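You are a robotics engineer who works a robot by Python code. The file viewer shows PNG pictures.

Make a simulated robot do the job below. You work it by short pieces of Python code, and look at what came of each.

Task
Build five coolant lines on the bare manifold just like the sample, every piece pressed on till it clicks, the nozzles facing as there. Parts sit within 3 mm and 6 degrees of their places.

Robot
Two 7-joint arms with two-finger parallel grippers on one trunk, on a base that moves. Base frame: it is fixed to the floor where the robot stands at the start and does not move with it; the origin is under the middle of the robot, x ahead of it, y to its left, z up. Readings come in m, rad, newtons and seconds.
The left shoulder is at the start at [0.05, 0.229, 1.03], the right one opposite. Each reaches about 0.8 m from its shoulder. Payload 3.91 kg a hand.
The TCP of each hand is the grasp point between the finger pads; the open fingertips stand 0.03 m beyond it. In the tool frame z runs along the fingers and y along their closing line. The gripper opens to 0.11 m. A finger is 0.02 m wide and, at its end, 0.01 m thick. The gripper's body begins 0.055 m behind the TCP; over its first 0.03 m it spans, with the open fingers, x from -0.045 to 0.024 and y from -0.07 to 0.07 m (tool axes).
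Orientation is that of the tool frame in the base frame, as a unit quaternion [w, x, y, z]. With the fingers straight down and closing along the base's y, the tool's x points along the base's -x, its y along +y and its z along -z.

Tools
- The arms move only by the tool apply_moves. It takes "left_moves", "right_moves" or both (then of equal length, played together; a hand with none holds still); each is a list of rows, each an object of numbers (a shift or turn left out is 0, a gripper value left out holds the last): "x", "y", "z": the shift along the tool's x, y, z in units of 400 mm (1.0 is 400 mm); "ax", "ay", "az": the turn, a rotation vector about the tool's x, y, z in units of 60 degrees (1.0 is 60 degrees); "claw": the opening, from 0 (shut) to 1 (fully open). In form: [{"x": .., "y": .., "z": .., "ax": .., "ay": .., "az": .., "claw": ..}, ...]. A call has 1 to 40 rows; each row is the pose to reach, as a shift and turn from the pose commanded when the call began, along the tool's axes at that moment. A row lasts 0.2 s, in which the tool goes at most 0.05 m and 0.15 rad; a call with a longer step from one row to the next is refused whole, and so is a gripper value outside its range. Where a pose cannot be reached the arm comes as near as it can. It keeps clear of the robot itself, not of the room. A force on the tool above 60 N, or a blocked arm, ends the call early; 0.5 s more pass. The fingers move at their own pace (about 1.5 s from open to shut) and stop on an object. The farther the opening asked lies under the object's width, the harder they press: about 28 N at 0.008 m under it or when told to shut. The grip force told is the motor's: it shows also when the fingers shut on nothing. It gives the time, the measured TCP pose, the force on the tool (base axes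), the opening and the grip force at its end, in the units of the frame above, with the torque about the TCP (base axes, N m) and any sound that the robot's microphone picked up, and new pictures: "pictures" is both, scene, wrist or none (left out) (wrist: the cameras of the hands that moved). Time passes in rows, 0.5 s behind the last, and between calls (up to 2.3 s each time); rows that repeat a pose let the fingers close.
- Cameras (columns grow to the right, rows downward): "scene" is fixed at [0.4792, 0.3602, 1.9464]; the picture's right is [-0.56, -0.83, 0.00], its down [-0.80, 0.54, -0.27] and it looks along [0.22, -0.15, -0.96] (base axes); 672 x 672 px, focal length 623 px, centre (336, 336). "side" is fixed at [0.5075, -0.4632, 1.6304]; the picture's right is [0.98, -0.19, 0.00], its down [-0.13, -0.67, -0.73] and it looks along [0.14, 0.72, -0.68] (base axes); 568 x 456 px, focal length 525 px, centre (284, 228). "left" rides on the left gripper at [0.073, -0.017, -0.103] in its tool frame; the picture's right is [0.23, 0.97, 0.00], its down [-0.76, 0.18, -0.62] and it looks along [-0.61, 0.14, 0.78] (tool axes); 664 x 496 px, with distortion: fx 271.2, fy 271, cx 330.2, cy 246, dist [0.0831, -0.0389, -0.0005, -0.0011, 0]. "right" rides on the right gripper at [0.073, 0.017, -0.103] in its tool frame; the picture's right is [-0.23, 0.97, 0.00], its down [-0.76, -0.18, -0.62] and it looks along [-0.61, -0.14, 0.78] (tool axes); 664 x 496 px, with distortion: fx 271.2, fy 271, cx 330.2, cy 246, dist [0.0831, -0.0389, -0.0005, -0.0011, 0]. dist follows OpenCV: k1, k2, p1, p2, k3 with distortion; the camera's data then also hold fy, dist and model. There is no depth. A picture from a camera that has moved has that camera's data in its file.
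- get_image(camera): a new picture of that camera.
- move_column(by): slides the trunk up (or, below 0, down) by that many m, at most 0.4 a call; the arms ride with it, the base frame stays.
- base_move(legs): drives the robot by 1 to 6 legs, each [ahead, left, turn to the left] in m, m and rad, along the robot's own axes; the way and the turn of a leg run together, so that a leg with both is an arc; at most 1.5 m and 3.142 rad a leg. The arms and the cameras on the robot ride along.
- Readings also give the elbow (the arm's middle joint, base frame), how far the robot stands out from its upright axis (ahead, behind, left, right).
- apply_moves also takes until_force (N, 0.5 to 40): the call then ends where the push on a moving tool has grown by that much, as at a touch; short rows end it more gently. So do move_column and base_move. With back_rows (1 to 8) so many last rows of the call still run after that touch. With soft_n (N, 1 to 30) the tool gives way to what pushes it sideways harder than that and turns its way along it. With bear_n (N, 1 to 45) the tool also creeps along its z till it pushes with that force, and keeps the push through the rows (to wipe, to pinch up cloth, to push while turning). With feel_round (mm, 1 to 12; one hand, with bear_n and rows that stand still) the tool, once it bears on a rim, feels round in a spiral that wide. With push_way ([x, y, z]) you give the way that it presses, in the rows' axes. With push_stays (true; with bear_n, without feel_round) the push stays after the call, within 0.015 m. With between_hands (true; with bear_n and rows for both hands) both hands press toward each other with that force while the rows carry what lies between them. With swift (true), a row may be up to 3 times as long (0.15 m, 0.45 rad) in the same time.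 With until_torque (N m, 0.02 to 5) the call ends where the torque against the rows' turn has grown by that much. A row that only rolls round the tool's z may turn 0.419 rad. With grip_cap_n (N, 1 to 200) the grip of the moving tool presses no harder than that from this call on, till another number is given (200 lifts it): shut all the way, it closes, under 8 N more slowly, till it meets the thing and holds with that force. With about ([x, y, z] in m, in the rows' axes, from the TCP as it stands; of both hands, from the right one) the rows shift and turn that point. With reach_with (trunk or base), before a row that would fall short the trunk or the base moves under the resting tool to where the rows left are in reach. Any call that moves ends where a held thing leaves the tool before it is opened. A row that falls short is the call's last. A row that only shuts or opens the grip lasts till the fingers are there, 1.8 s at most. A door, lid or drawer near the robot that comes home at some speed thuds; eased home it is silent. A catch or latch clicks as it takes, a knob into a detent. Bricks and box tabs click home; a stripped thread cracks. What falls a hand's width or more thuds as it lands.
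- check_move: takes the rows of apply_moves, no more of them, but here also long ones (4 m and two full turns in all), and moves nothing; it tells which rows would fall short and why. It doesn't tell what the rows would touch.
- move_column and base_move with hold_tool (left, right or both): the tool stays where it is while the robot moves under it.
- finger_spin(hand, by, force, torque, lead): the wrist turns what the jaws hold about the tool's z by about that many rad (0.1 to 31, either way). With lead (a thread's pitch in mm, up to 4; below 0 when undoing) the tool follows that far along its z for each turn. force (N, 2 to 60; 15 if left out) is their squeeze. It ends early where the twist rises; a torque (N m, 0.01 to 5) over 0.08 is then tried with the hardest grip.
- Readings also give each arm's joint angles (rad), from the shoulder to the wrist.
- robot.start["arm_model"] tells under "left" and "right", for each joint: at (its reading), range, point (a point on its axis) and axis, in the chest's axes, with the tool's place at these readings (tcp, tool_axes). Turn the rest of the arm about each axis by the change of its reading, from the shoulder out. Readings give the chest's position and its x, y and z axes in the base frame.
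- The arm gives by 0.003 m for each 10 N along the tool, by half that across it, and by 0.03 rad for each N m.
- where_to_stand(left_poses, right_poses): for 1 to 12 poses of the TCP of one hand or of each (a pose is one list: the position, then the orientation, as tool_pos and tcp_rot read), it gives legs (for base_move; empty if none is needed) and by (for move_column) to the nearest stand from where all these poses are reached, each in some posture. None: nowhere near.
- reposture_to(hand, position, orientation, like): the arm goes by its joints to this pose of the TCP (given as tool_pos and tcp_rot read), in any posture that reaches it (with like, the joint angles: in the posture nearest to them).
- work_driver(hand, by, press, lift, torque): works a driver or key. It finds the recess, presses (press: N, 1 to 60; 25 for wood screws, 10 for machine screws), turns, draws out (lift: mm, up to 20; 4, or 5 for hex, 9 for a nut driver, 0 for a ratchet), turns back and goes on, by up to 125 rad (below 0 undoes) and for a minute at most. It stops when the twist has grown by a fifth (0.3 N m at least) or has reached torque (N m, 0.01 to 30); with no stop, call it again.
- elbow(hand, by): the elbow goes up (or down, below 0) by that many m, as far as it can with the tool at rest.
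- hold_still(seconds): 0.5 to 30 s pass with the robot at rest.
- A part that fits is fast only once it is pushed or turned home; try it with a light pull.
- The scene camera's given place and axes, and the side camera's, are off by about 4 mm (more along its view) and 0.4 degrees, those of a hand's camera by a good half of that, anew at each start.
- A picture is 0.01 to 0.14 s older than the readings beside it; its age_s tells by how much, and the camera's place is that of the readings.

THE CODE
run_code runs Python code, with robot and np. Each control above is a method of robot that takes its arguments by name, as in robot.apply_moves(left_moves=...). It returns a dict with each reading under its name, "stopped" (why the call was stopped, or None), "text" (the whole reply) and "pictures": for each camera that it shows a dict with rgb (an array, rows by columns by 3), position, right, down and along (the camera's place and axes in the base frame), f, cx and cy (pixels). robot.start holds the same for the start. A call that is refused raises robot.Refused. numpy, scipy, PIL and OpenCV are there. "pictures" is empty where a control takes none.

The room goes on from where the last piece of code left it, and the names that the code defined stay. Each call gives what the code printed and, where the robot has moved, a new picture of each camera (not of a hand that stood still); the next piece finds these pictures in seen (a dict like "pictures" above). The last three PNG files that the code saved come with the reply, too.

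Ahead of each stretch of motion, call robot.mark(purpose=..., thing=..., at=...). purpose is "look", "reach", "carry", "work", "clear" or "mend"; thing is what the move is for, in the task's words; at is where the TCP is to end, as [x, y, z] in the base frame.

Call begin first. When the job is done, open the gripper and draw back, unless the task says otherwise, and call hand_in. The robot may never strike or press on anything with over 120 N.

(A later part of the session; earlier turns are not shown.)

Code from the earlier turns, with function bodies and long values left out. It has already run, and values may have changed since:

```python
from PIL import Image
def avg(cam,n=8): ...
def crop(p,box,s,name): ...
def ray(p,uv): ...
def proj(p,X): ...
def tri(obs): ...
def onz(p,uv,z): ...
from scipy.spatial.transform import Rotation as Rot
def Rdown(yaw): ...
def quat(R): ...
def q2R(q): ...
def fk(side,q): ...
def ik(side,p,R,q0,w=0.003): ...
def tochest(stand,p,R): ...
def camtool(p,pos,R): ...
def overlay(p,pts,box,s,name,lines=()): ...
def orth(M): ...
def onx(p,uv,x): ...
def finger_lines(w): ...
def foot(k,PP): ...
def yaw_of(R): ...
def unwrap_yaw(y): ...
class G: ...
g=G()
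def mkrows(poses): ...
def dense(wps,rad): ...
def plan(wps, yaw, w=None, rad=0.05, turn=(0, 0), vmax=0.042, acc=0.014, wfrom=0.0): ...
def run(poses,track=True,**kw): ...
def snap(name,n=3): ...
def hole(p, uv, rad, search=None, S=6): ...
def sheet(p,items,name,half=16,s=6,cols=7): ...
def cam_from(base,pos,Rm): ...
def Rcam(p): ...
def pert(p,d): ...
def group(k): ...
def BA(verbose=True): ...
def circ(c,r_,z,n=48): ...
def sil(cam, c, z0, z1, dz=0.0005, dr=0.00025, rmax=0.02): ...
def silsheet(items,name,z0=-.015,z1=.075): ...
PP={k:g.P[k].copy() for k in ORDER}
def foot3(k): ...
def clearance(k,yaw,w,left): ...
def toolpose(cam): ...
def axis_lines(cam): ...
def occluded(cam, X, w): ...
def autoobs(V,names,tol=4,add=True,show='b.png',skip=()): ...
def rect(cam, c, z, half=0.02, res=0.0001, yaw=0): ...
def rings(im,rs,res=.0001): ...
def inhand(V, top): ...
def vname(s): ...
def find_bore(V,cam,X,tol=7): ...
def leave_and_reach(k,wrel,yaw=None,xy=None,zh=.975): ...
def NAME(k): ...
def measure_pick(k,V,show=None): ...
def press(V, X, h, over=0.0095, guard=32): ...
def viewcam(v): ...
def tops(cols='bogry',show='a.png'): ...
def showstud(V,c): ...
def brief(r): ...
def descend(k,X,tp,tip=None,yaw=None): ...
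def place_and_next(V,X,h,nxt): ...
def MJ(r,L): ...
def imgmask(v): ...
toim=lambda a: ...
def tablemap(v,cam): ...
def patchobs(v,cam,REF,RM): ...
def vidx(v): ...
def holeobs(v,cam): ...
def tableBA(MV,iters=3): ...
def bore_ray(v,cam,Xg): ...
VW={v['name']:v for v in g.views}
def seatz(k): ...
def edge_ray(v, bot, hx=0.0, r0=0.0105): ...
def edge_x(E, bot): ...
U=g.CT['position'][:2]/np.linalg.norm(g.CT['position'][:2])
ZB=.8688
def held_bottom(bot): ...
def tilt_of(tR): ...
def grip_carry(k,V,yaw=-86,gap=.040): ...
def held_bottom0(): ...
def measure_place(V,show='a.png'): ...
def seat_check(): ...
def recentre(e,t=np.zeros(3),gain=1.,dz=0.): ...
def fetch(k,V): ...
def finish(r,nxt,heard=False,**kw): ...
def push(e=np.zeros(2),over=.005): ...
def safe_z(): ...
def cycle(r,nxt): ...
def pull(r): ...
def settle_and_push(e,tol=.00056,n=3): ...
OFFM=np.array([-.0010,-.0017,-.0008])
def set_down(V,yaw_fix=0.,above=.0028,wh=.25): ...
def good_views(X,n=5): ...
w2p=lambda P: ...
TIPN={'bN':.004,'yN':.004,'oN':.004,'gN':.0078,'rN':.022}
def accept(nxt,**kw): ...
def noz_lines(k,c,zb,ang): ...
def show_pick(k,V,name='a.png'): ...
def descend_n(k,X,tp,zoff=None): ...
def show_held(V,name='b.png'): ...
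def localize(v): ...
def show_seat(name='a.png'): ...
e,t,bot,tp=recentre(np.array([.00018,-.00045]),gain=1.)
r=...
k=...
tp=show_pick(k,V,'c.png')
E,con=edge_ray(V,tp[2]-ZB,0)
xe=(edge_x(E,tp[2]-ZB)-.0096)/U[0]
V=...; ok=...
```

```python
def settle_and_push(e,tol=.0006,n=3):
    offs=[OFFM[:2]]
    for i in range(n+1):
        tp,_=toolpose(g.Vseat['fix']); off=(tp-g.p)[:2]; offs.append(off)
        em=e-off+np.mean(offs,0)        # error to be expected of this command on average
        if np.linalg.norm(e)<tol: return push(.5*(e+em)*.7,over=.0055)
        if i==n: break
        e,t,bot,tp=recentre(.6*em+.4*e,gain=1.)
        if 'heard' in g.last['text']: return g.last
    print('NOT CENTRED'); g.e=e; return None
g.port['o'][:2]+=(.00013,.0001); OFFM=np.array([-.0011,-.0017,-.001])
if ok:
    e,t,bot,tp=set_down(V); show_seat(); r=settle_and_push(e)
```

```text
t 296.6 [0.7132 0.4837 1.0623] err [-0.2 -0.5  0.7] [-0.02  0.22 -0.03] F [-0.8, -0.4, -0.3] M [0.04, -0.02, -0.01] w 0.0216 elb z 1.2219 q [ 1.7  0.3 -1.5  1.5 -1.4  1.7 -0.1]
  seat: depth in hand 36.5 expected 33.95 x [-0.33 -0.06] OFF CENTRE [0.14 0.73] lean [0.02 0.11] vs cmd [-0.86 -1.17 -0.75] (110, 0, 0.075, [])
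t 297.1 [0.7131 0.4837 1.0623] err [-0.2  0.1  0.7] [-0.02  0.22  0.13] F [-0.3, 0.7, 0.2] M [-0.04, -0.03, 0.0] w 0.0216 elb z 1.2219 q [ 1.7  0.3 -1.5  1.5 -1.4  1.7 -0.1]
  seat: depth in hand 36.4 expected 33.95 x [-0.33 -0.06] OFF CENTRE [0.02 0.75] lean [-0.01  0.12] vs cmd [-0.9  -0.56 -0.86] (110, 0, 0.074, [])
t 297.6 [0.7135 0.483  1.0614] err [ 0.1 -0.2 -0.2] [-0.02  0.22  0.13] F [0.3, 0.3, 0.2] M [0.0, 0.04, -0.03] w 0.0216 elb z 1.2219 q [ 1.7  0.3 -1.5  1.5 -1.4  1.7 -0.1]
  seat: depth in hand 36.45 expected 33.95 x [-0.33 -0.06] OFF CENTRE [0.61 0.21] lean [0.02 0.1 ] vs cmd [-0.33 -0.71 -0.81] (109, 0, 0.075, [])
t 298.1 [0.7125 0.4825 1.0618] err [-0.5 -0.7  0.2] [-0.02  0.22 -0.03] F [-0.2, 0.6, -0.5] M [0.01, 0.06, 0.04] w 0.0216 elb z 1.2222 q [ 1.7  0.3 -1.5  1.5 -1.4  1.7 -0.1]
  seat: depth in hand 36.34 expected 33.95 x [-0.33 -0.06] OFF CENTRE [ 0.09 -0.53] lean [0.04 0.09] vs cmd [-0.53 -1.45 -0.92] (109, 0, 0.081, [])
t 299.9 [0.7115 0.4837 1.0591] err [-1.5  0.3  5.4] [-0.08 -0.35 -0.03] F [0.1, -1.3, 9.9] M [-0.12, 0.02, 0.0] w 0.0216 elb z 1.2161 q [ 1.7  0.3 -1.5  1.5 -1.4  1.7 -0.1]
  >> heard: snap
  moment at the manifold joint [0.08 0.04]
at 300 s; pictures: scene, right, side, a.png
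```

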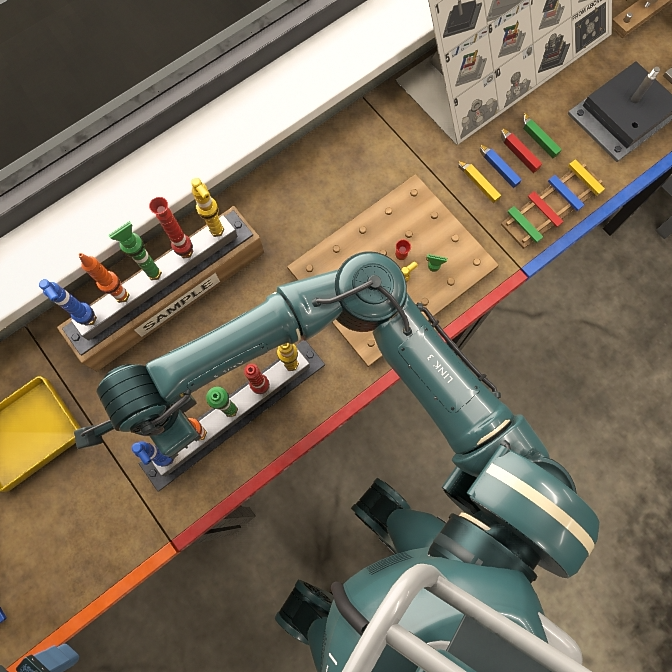

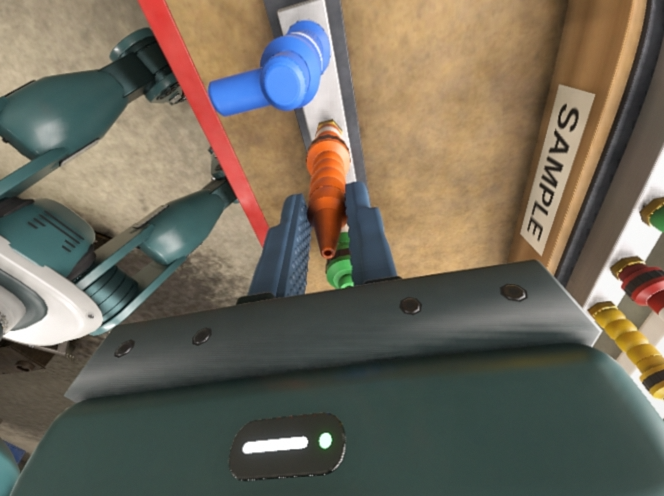

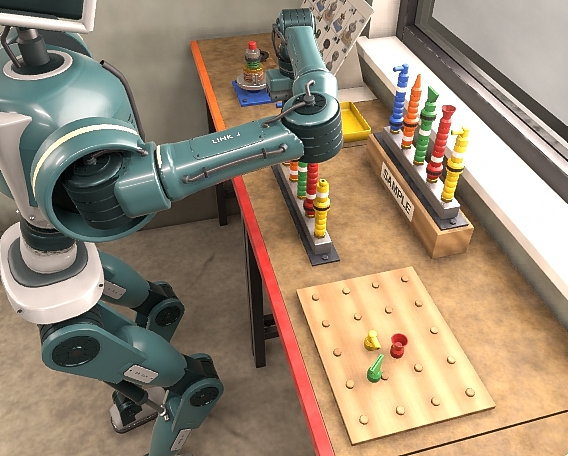

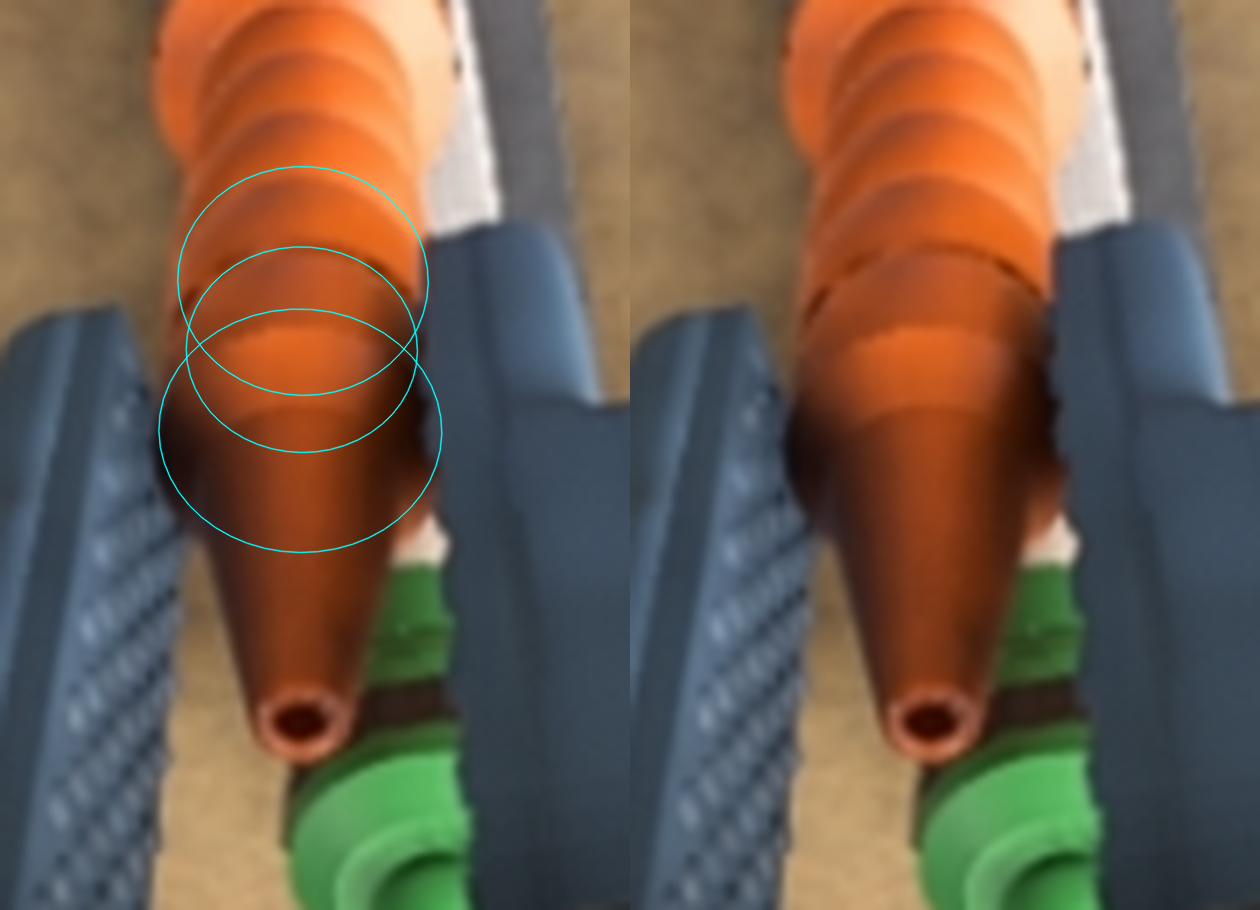

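```python
V=finish(r,'gN')
k='gN'
if V is not None:
    tp=show_pick(k,V)
    print(tp, g.p, PP[k])
```

```text
t 300.8 [0.712  0.4835 1.0592] err [-1.   0.1 -0.9] [ 0.07 -0.02 -0.03] F [0.2, -0.1, -2.0] M [0.04, -0.04, -0.01] w 0.0216 elb z 1.2161 q [ 1.7  0.3 -1.5  1.5 -1.4  1.7 -0.1]
rise 0.1 pull -2.0
t 301.4 [0.712  0.4826 1.0602] err [-1.  -0.8  0.1] [ 0.07 -0.02 -0.03] F [-0.9, -0.3, 0.4] M [0.01, 0.0, 0.01] w 0.0343 elb z 1.2161 q [ 1.7  0.3 -1.5  1.5 -1.4  1.7 -0.1]
t 305.7 [ 0.7384 -0.0301  0.975 ] err [-2.1 -1.1  0. ] [0.   0.   0.12] F [0.0, 0.1, 0.5] M [0.03, 0.01, 0.01] w 0.0343 elb z 1.1645 q [ 1.6  1.7 -1.6  1.8 -1.6  1.6 -0.3]
in tool [  0.7   0.8 106.2] off [-2.7 -1.3 -0. ]
[ 0.73783344 -0.03031305  0.97495996] [ 0.7405 -0.029   0.975 ] [ 0.7389     -0.0304      0.90922408]
at 306 s; pictures: scene, right, side, a.png
```

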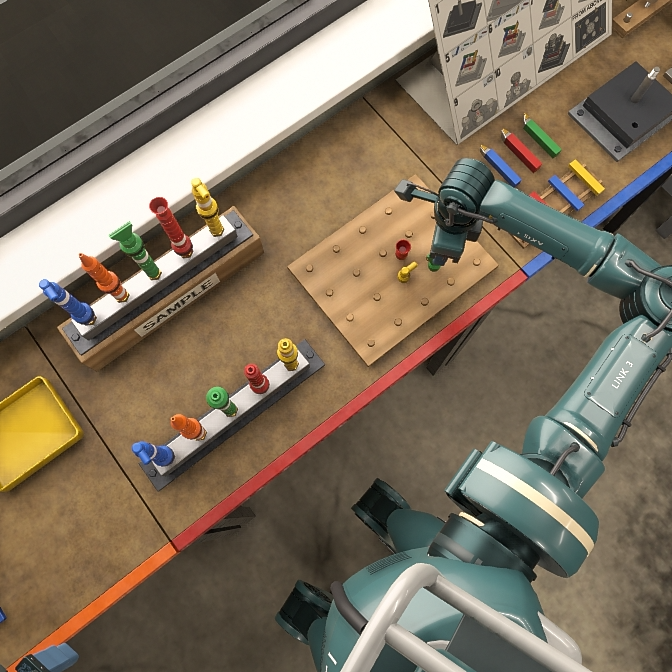

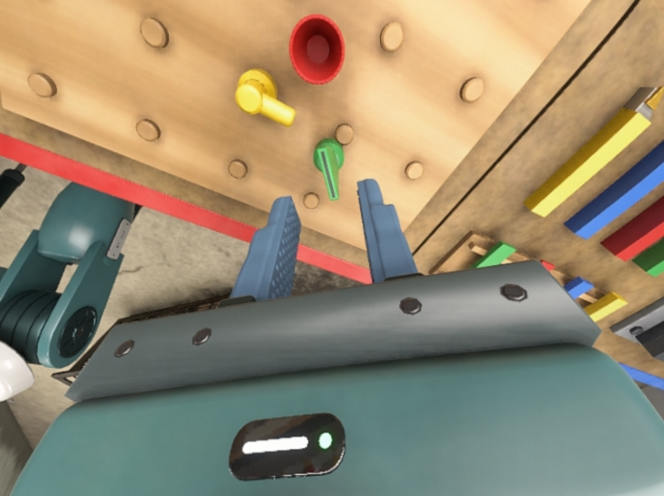

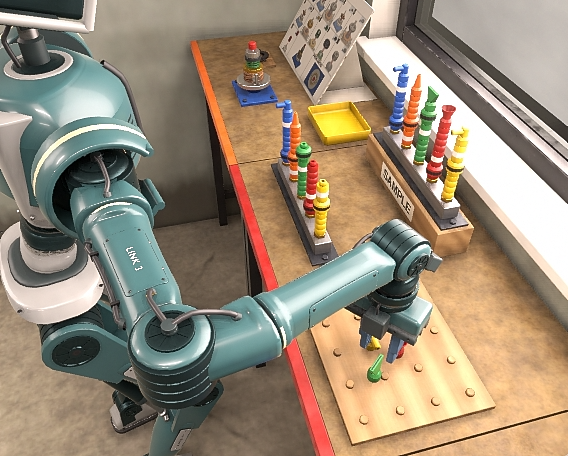

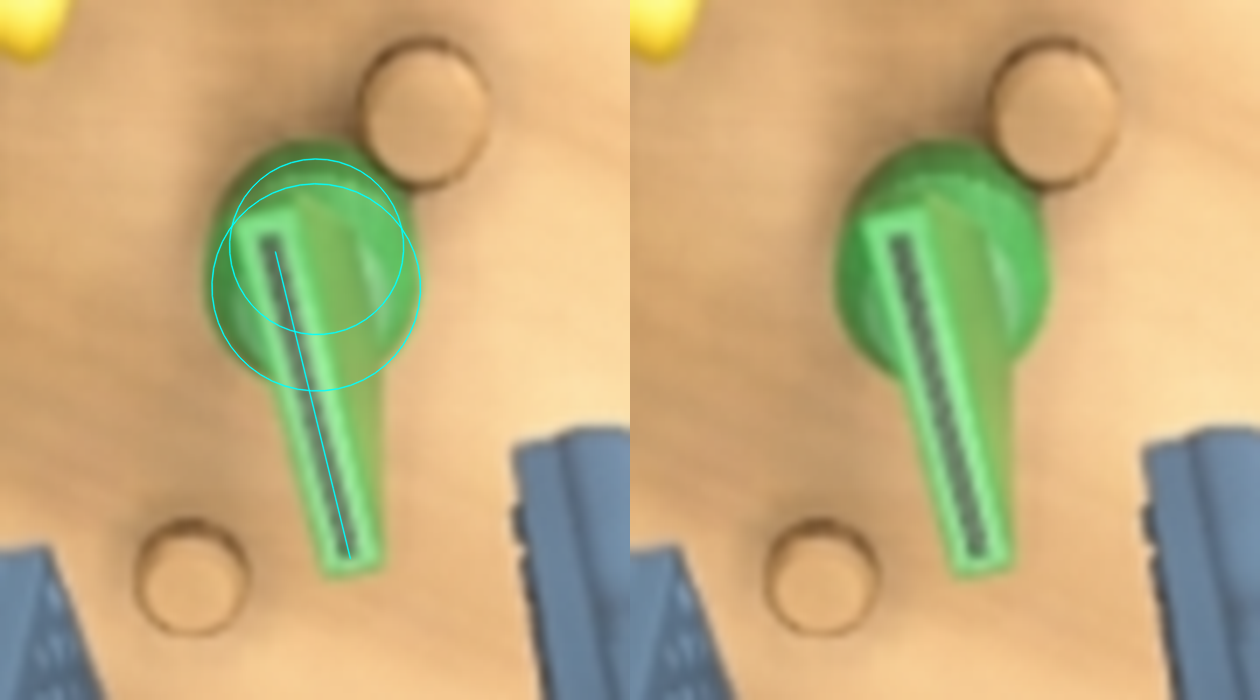

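```python
print(TIPN[k])
V=descend_n(k,PP[k],tp); tp=show_pick(k,V,'c.png')
E,con=edge_ray(V,tp[2]-ZB,0); print((edge_x(E,tp[2]-ZB)-.0096)/U[0],con, tp[2]-.03-ZB)
```

```text
0.0078
t 307.1 [ 0.74   -0.0298  0.9065] err [-1.3 -0.7 -0.5] [0.   0.   0.12] F [-0.4, -1.1, 0.7] M [-0.03, -0.01, 0.03] w 0.0343 elb z 1.1679 q [ 1.4  1.6 -1.7  1.7 -1.6  1.3 -0.3]
in tool [-0.5  0.6 37.6] off [-2.5 -0.5 -0.6]
0.0006282936812602518 63.42598 0.007609208435156556
at 307 s; pictures: scene, right, side, c.png
```

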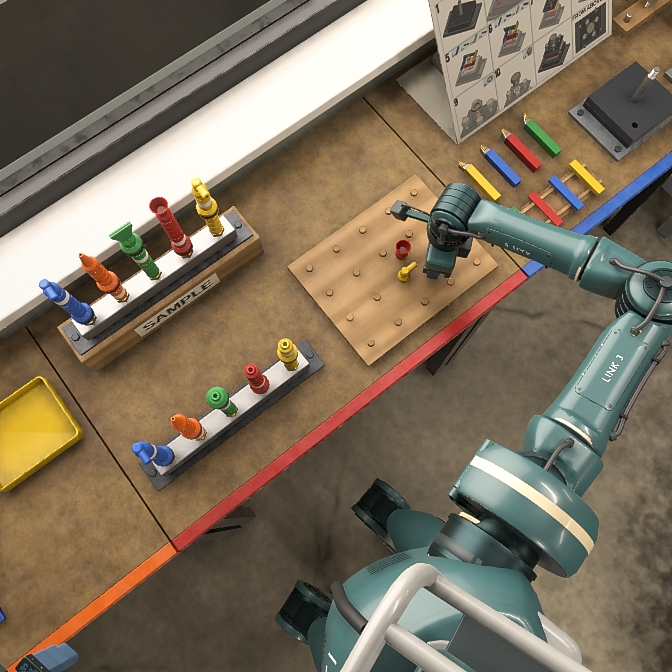

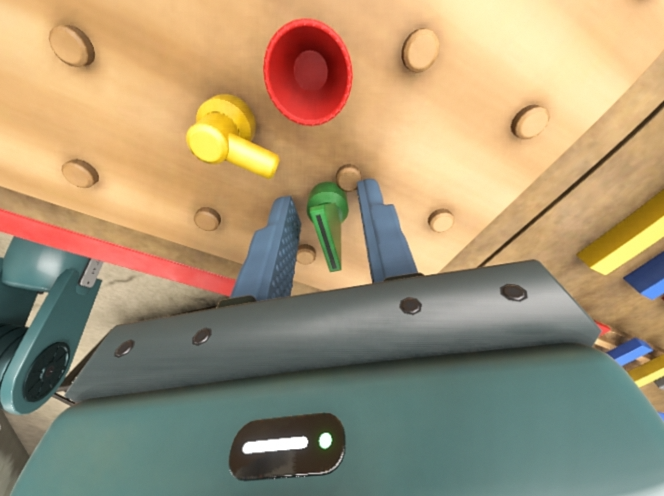

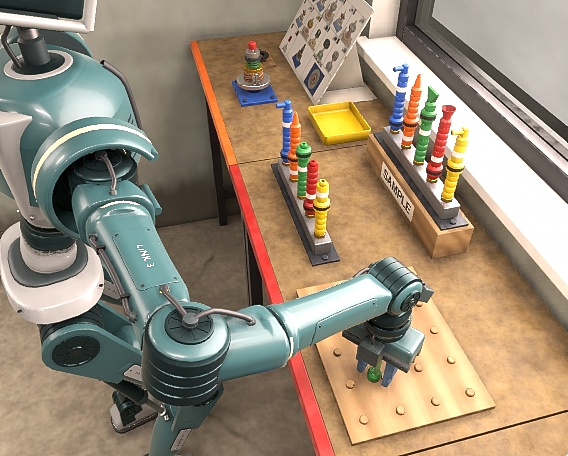

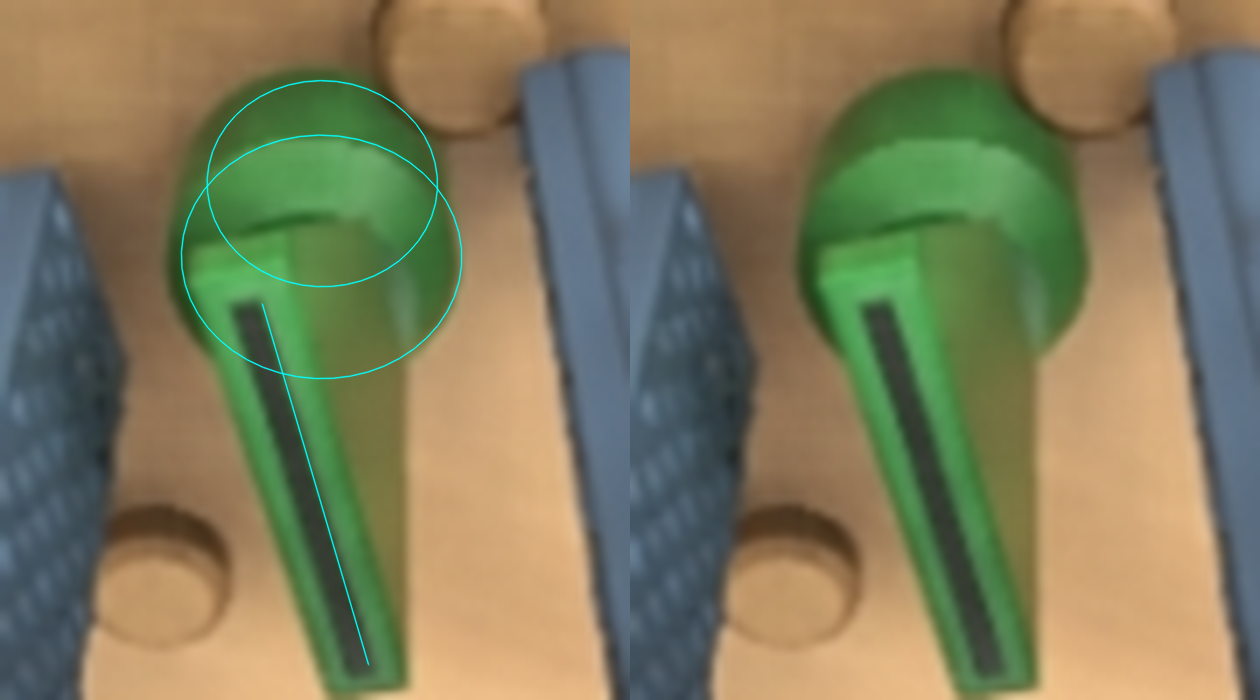

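```python
V=grip_carry('gN',V,yaw=-86.2)
if V is not None:
    X,h,ok=measure_place(V); show_held(V); print(ok,g.port['g'],g.height['g'],g.hold)
```

```text
t 307.8 [ 0.74   -0.0299  0.9064] err [-1.3 -0.8 -0.6] [ 0.    0.   -0.25] F [-0.6, -0.5, 0.7] M [0.0, 0.05, -0.02] w 0.0214 elb z 1.1679 q [ 1.4  1.6 -1.7  1.7 -1.6  1.3 -0.3]
t 311.9 [0.7158 0.4196 1.1116] err [-1.8  0.3 -1.4] [ 0.08  0.08 -0.24] F [-0.1, 0.2, 0.5] M [0.02, 0.01, -0.03] w 0.0214 elb z 1.2413 q [ 1.8  0.5 -1.5  1.6 -1.3  1.8 -0.2]
ball seen - known [0.09 0.2  0.  ] size 1.04 fit (127, 0, 0.065, []) | in hand [0.59] | off centre [-0.55  1.49 39.  ] lean [-0.08  0.25] vs cmd [-1.49 -0.19 -2.  ]
True [0.71668429 0.41816858 0.91275   ] 1.03435 {'k': 'gN', 'top': np.float64(-0.0028148731269066474), 'bot': np.float64(0.03760920843515658), 'n': array([-8.77855082e-04,  0.00000000e+00,  9.99999615e-01]), 'x0': np.float64(-0.0004990260559602342), 'yaw_pick': np.float64(-137.14992645962965)}
at 312 s; pictures: scene, right, side, a.png, b.png
```

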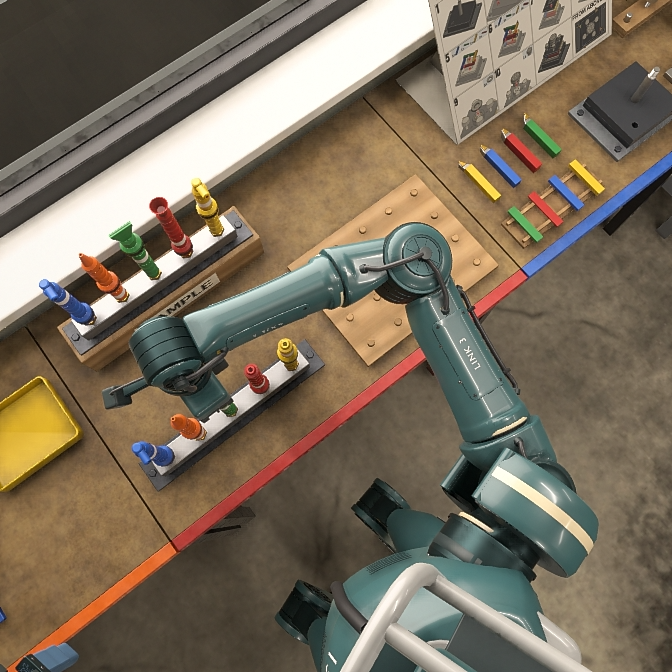

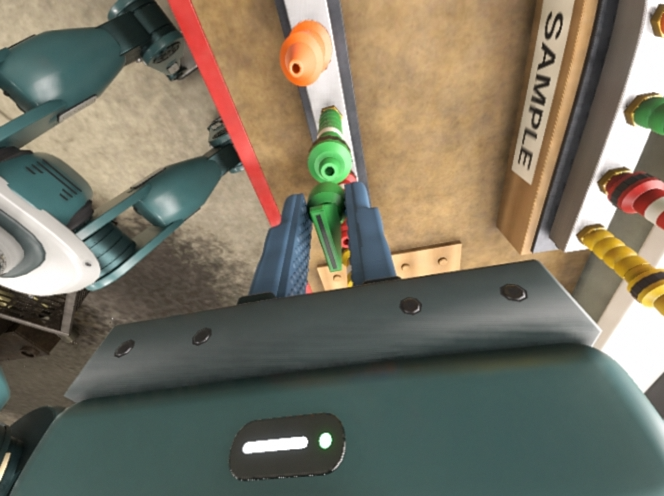

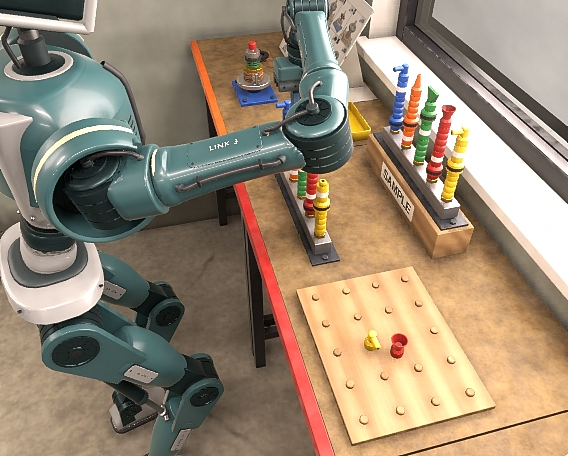

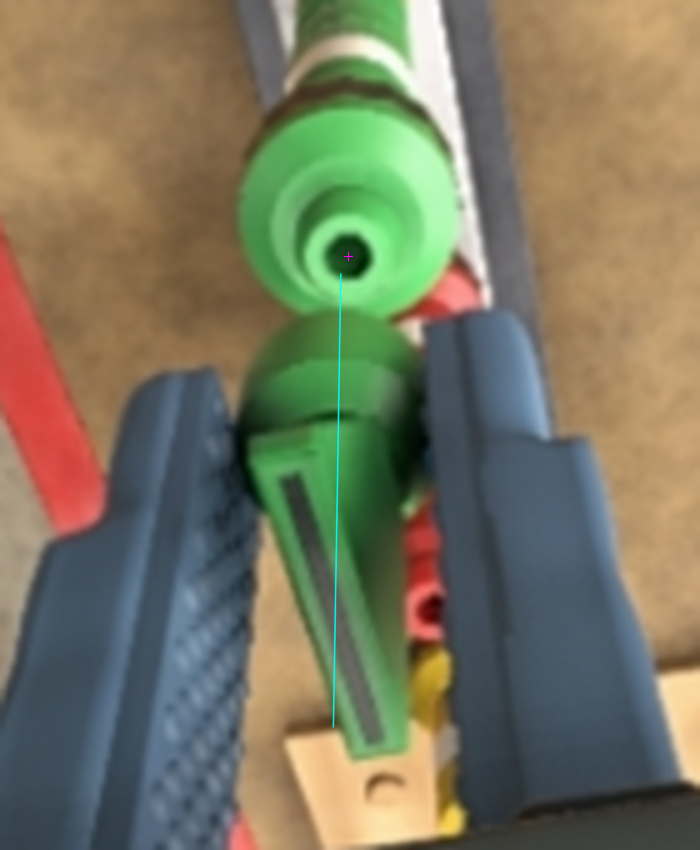

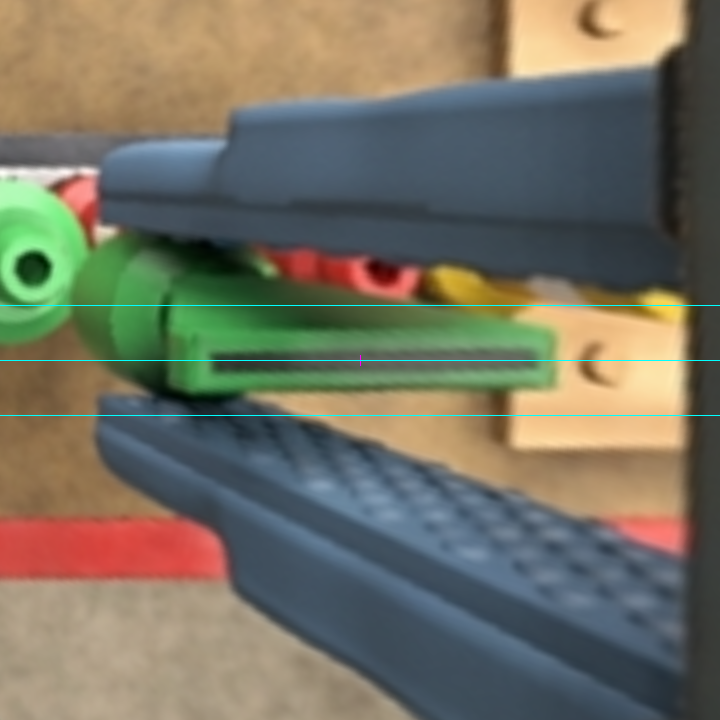

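```python
print(list(VW.keys())[-14:])
def tool_overlay(v,k,x,bot,tilt=0.,box=(295,170,365,280),z=7):
    ct=dict(g.CT); ct['rgb']=v['rgb']
    Ry=Rot.from_rotvec([0,np.radians(tilt),0]).as_matrix()
    def P(pts): # pts in nozzle frame (x, y, h)
        pts=np.array(pts,float); q=np.c_[pts[:,0],pts[:,1],-pts[:,2]]; return q@Ry.T+np.array([x,.00018,bot])
    a=np.linspace(0,2*np.pi,60)
    C=lambda r,h:P(np.c_[r*np.cos(a),r*np.sin(a),np.full(60,h)])
    Ls=[C(.0096,0),C(.011,.012)]
    if k=='gN': Ls.append(P([[s,0,.042] for s in np.linspace(-.0155,.0155,5)]))
    if k=='oN': Ls.append(C(.0025,.045))
    if k=='rN': Ls.append(C(.0138,.0395))
    if k in('bN','yN'): Ls.append(C(.0065,.0363))
    return overlay(ct,[],box,z,None,Ls)
a=tool_overlay(g.Vshut,'gN',.00059,g.hold['bot']); b=tool_overlay(g.Vover,'gN',.00059,g.hold['bot'])
Image.fromarray(np.concatenate([a,b],1)).save('c.png')
```

```text
['oB_pressed_34', 'gW_hover_35', 'gW_at_36', 'gW_shut_37', 'gW_over_38', 'gW_pressed_39', 'gW_pressed_b_40', 'gW_clear_41', 'gW_pressed_c_42', 'gW_pressed_d_43', 'gW_pressed_e_44', 'gL_regrip_45', 'gL_pressed_b_46', 'rW_hover_47']
at 312 s; pictures: c.png
```

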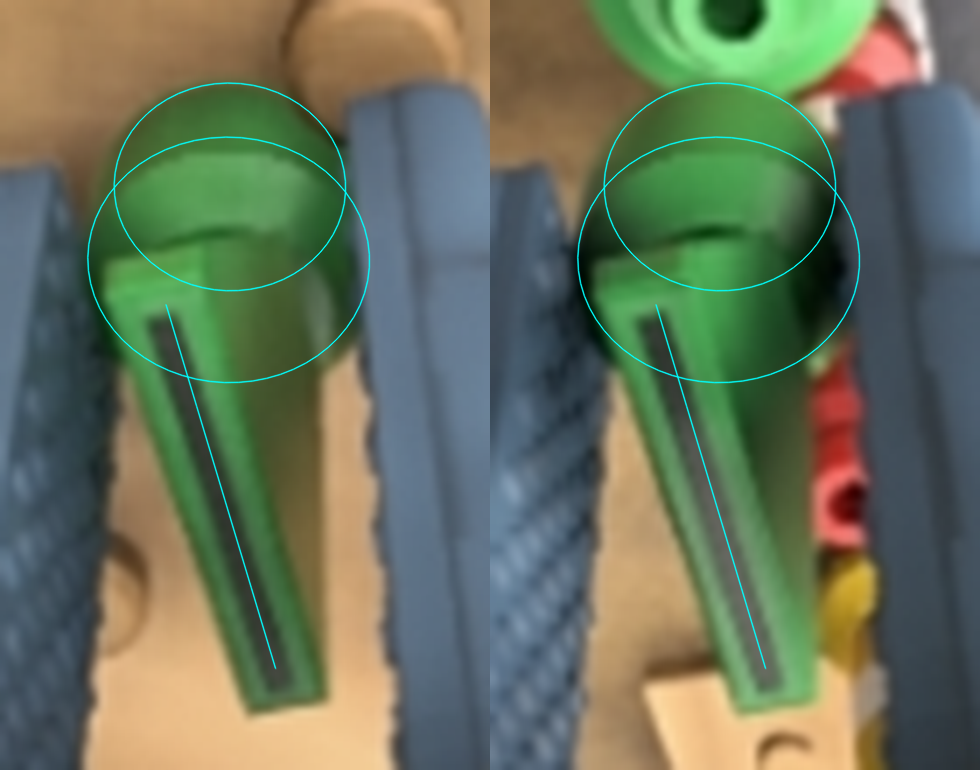

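```python
vs_={v['name']:v for v in g.views}; print([n for n in vs_ if 'N_' in n])
vo_=[v for n,v in vs_.items() if n.startswith('oN_shut')][0]; va_=[v for n,v in vs_.items() if n.startswith('oN_at')][0]
tpo,_=toolpose(viewcam(va_)); boto=tpo[2]-ZB
E,con=edge_ray(vo_,boto,0); xo=(edge_x(E,boto)-.0096)/U[0]; print(boto,xo)
a=tool_overlay(vo_,'oN',xo,boto); b=tool_overlay(g.Vshut,'gN',.00059,g.hold['bot'])
Image.fromarray(np.concatenate([a,b],1)).save('c.png')
```

```text
['bN_hover_103', 'bN_at_104', 'bN_shut_105', 'bN_over_106', 'bN_seated_107', 'bN_seated_108', 'bN_seated_109', 'bN_seated_110', 'bN_seated_111', 'bN_pressed_112', 'bN_pressed_113', 'bN_pressed_pull_114', 'oN_hover_115', 'oN_at_116', 'oN_shut_117', 'oN_over_118', 'oN_seated_119', 'oN_seated_120', 'oN_seated_121', 'oN_seated_122', 'oN_pressed_123', 'oN_pressed_pull_124', 'gN_hover_125', 'gN_at_126', 'gN_shut_127', 'gN_over_128']
0.03395454667135189 -0.00033084996356617344
at 312 s; pictures: c.png
```

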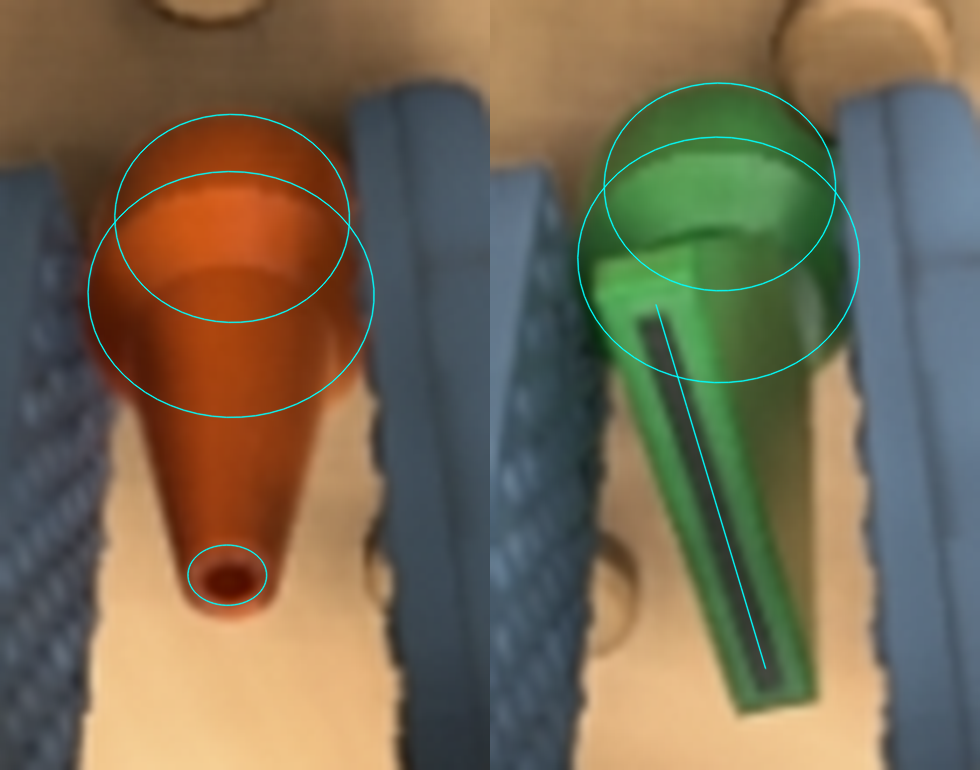

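```python
g.port['g'][:2]+=0.7*np.array([.00009,.0002])
e,t,bot,tp=set_down(V); show_seat()
```

```text
t 313.6 [0.7174 0.419  1.0646] err [-0.5 -0.  -0.7] [ 0.05  0.05 -0.15] F [-0.2, 0.2, -0.2] M [0.0, -0.04, -0.02] w 0.0214 elb z 1.2243 q [ 1.8  0.5 -1.6  1.7 -1.4  1.7 -0.1]
  seat: depth in hand 40.21 expected 37.61 x [0.59] OFF CENTRE [0.61 0.4 ] lean [-0.08 -0.09] vs cmd [-0.73 -0.89 -0.7 ] (116, 0, 0.073, [])
at 314 s; pictures: scene, right, side, a.png
```

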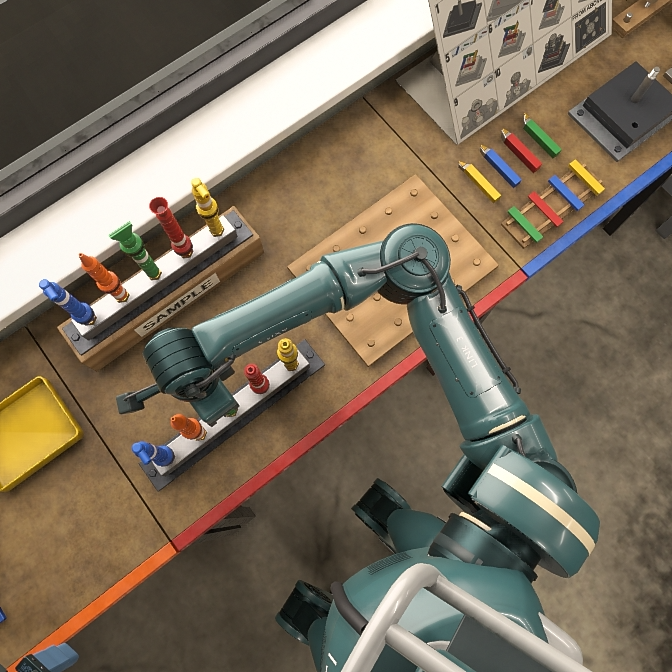

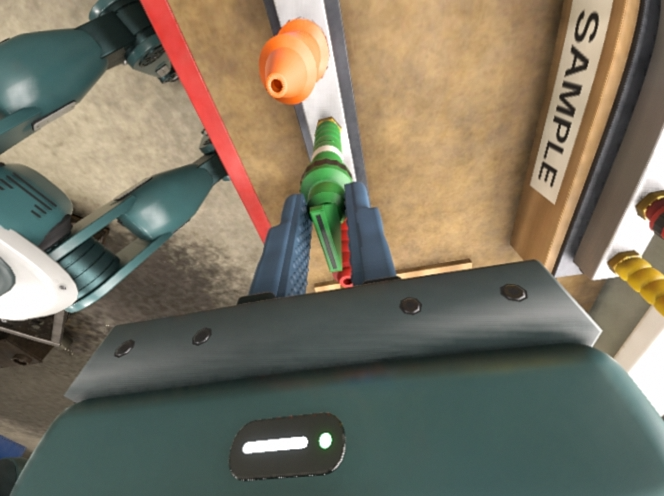

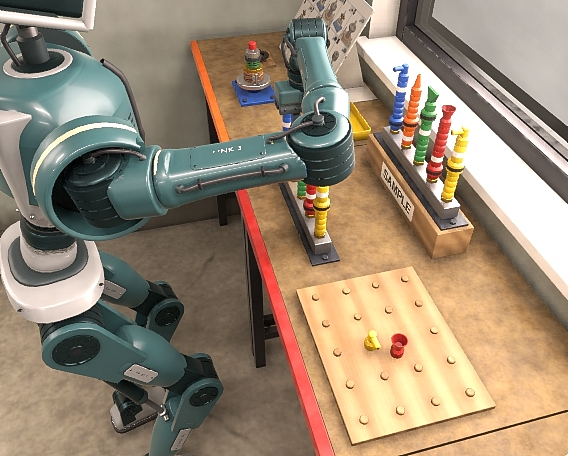

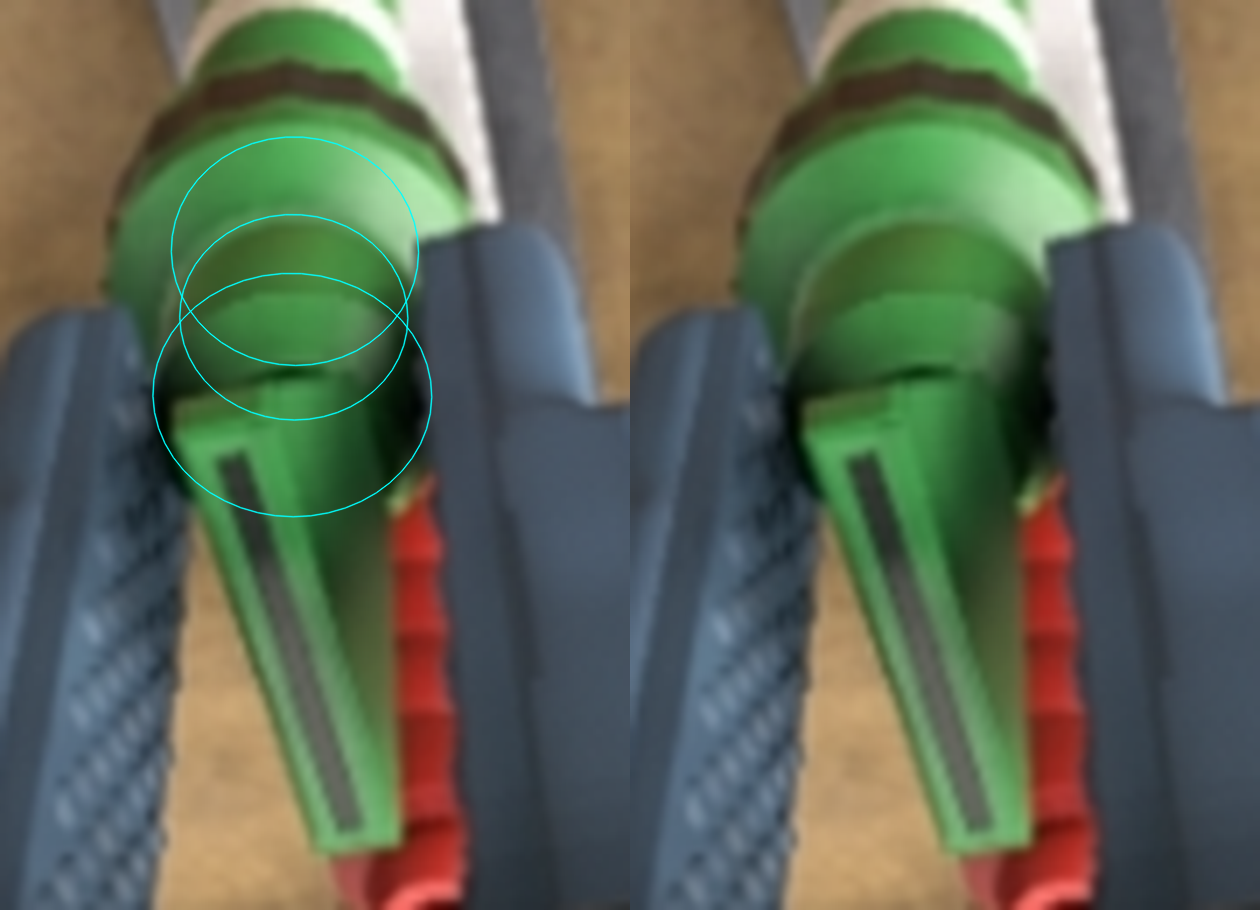

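```python
r=settle_and_push(e)
if r is not None: print(r['text'][:400])
```

```text
t 314.1 [0.7173 0.4191 1.0646] err [-0.1  0.2 -0.7] [ 0.05  0.05 -0.15] F [0.9, -0.1, -0.7] M [0.03, -0.01, 0.01] w 0.0214 elb z 1.2243 q [ 1.8  0.5 -1.6  1.7 -1.4  1.7 -0.1]
  seat: depth in hand 40.18 expected 37.61 x [0.59] OFF CENTRE [0.4 0.5] lean [-0.06 -0.14] vs cmd [-0.47 -0.64 -0.73] (116, 0, 0.073, [])
t 314.6 [0.7165 0.4177 1.065 ] err [-0.7 -0.9 -0.3] [ 0.05  0.05 -0.15] F [0.2, 0.1, -0.2] M [0.0, 0.03, 0.0] w 0.0214 elb z 1.2241 q [ 1.8  0.5 -1.6  1.7 -1.4  1.7 -0.1]
  seat: depth in hand 40.18 expected 37.61 x [0.59] OFF CENTRE [-0.06 -0.19] lean [-0.07 -0.15] vs cmd [-0.71 -1.09 -0.73] (117, 0, 0.078, [])
t 316.4 [0.7166 0.4177 1.062 ] err [-0.6 -1.   4.8] [ 0.05 -0.12 -0.24] F [0.1, 0.1, 10.0] M [0.0, 0.01, -0.03] w 0.0214 elb z 1.226 q [ 1.8  0.5 -1.6  1.7 -1.4  1.7 -0.1]
  >> heard: snap
  moment at the manifold joint [-0.02  0.03]
clock: 316.4
left_tool_pos: [0.4941, 0.6991, 1.327]
left_tcp_rot: [0.001, -0.159, 0.987, 0.0]
left_wrist_force: [0.1, -1.4, -0.2]
left_mean force: [0.08, -0.57, -0.11]
left_moment: [0.01, 0.01, -0.01]
left_grip_width: 0.1101
left_grip_force: 0.0
left_joint angles: [-0.168, 2.491, 0.78, 1.613, 2.545, -1.843, 0.653]
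left_elbow: [0.2217, 0.7807, 1.4195]
right_tool_pos: [0.7166, 0.4177, 1.062]
right_t
at 316 s; pictures: scene, right, side
```

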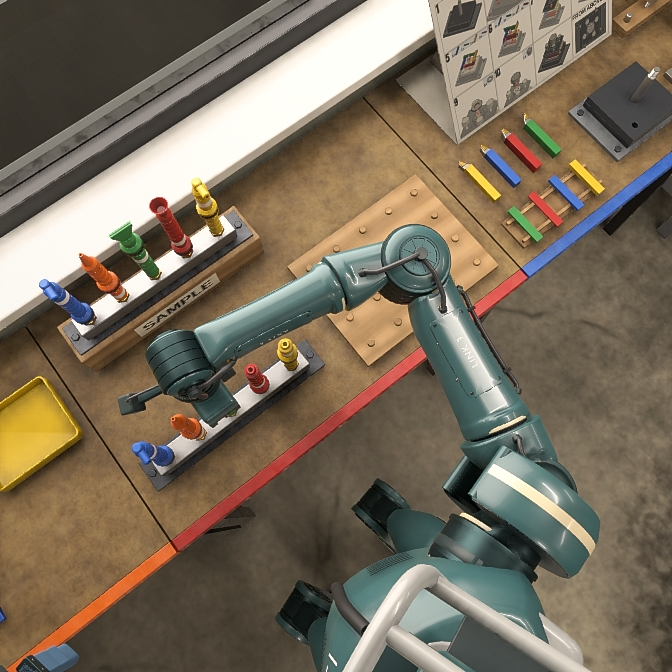

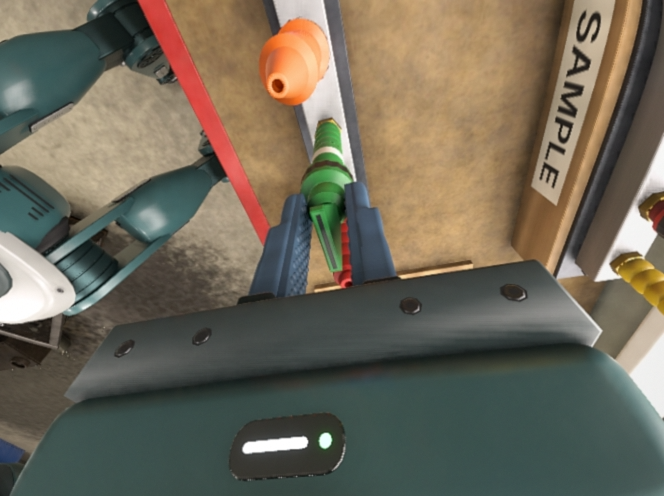

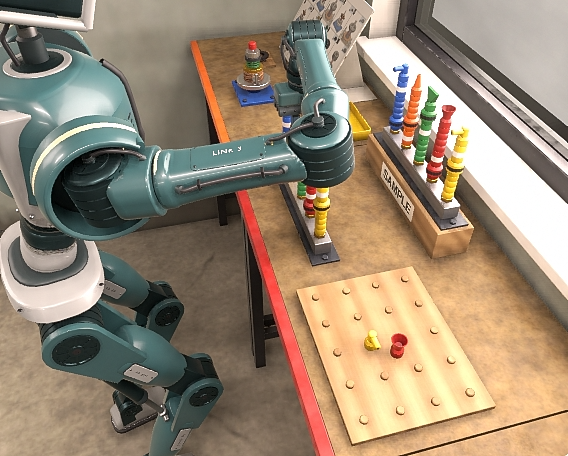

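```python
V=finish(r,'rN')
k='rN'
if V is not None:
    tp=show_pick(k,V)
    print(tp, g.p, PP[k])
```

```text
t 317.3 [0.7167 0.4172 1.0621] err [-0.5 -1.5 -1.4] [-0.03 -0.04 -0.24] F [0.6, 1.5, -2.5] M [0.09, -0.05, -0.03] w 0.0214 elb z 1.2212 q [ 1.8  0.5 -1.6  1.7 -1.4  1.7 -0.1]
rise 0.05 pull -2.5
t 317.9 [0.7166 0.4186 1.0628] err [-0.6 -0.1 -0.7] [ 0.13 -0.03 -0.4 ] F [0.5, -0.3, -0.4] M [-0.01, 0.04, -0.03] w 0.0349 elb z 1.2212 q [ 1.8  0.5 -1.6  1.7 -1.4  1.7 -0.1]
t 321.8 [0.7911 0.0068 0.9731] err [-2.  -1.9 -1.9] [0.1  0.13 0.06] F [0.7, 0.7, -0.1] M [0.0, -0.05, -0.01] w 0.0412 elb z 1.1692 q [ 1.6  1.5 -1.6  1.6 -1.6  1.6  0.2]
in tool [  1.6   0.  105.3] off [-2.9 -1.9 -0.9]
[0.79013366 0.0067872  0.97409868] [0.79305051 0.00867127 0.975     ] [0.79145051 0.00727127 0.90749376]
at 322 s; pictures: scene, right, side, a.png
```

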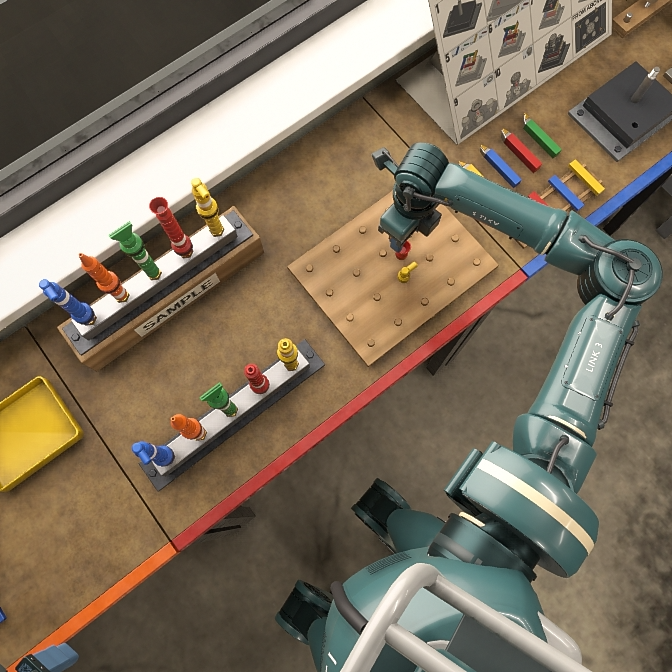

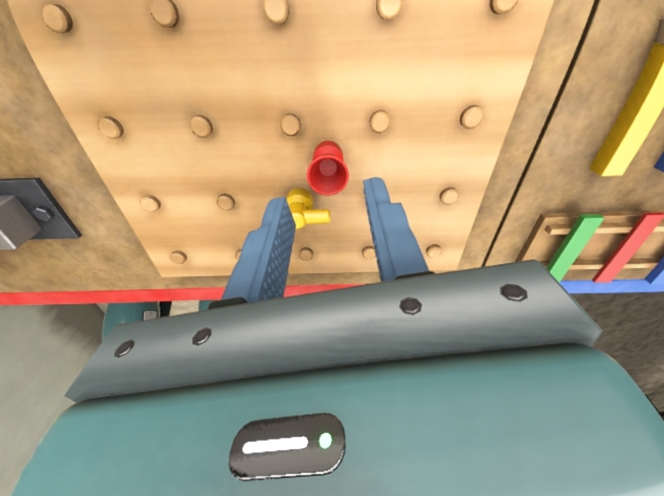

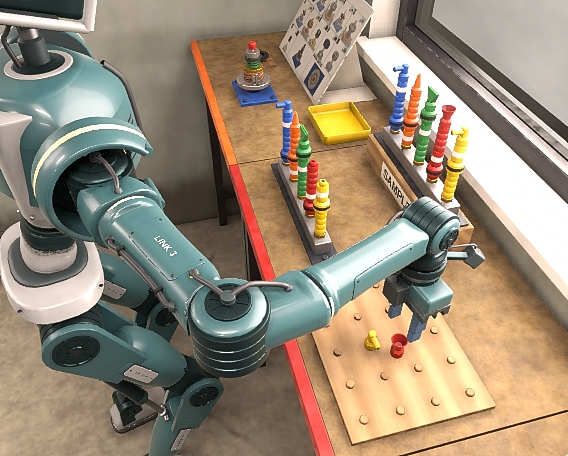

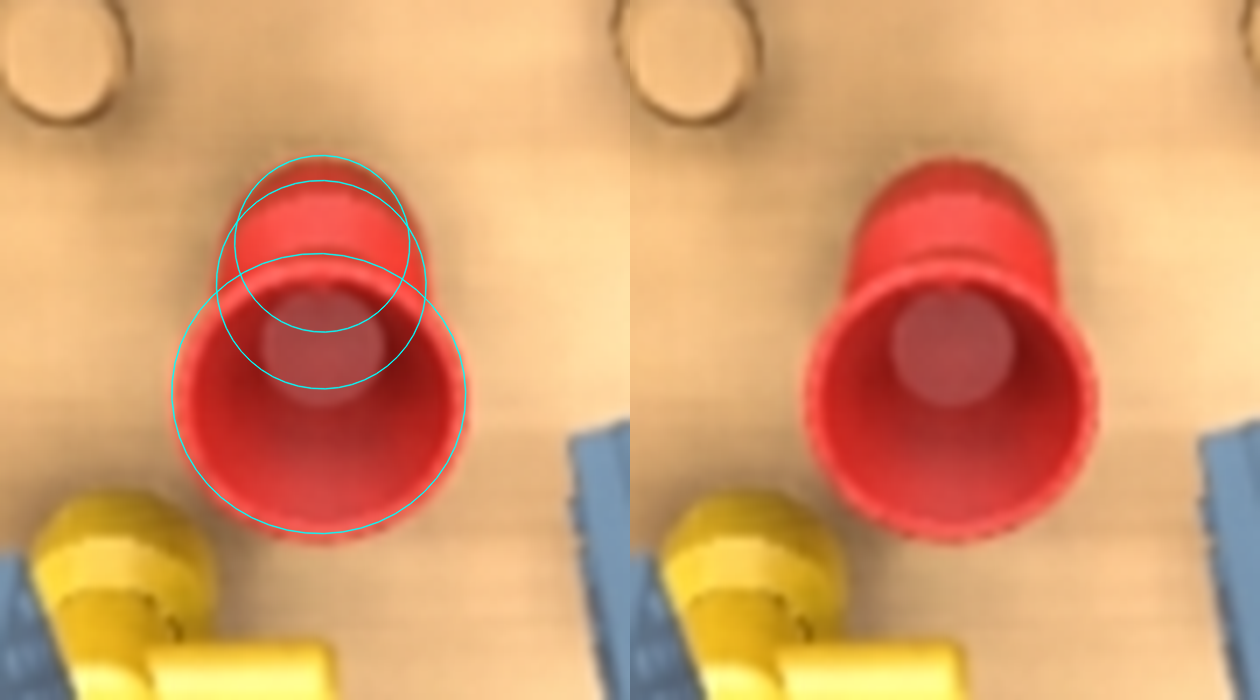

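```python
X=PP[k].copy(); X[:2]+=(Rdown(-165)@np.array([-.0003,.0002,0]))[:2]; PP[k]=X
V=descend_n(k,PP[k],tp); tp=show_pick(k,V,'c.png')
E,con=edge_ray(V,tp[2]-ZB,0); print((edge_x(E,tp[2]-ZB)-.0096)/U[0],con, tp[2]-.03-ZB)
```

```text
t 323.2 [0.7915 0.0057 0.9212] err [-2.3 -3.  -0.5] [0.23 0.03 0.06] F [0.1, 0.1, 0.5] M [0.0, -0.01, 0.03] w 0.0412 elb z 1.1596 q [ 1.5  1.4 -1.7  1.6 -1.6  1.4  0.2]
in tool [ 0.5 -0.8 52.4] off [-2.9 -2.7 -0.5]
0.0010561871960603404 92.529076 0.022434393851906265
at 323 s; pictures: scene, right, side, c.png
```

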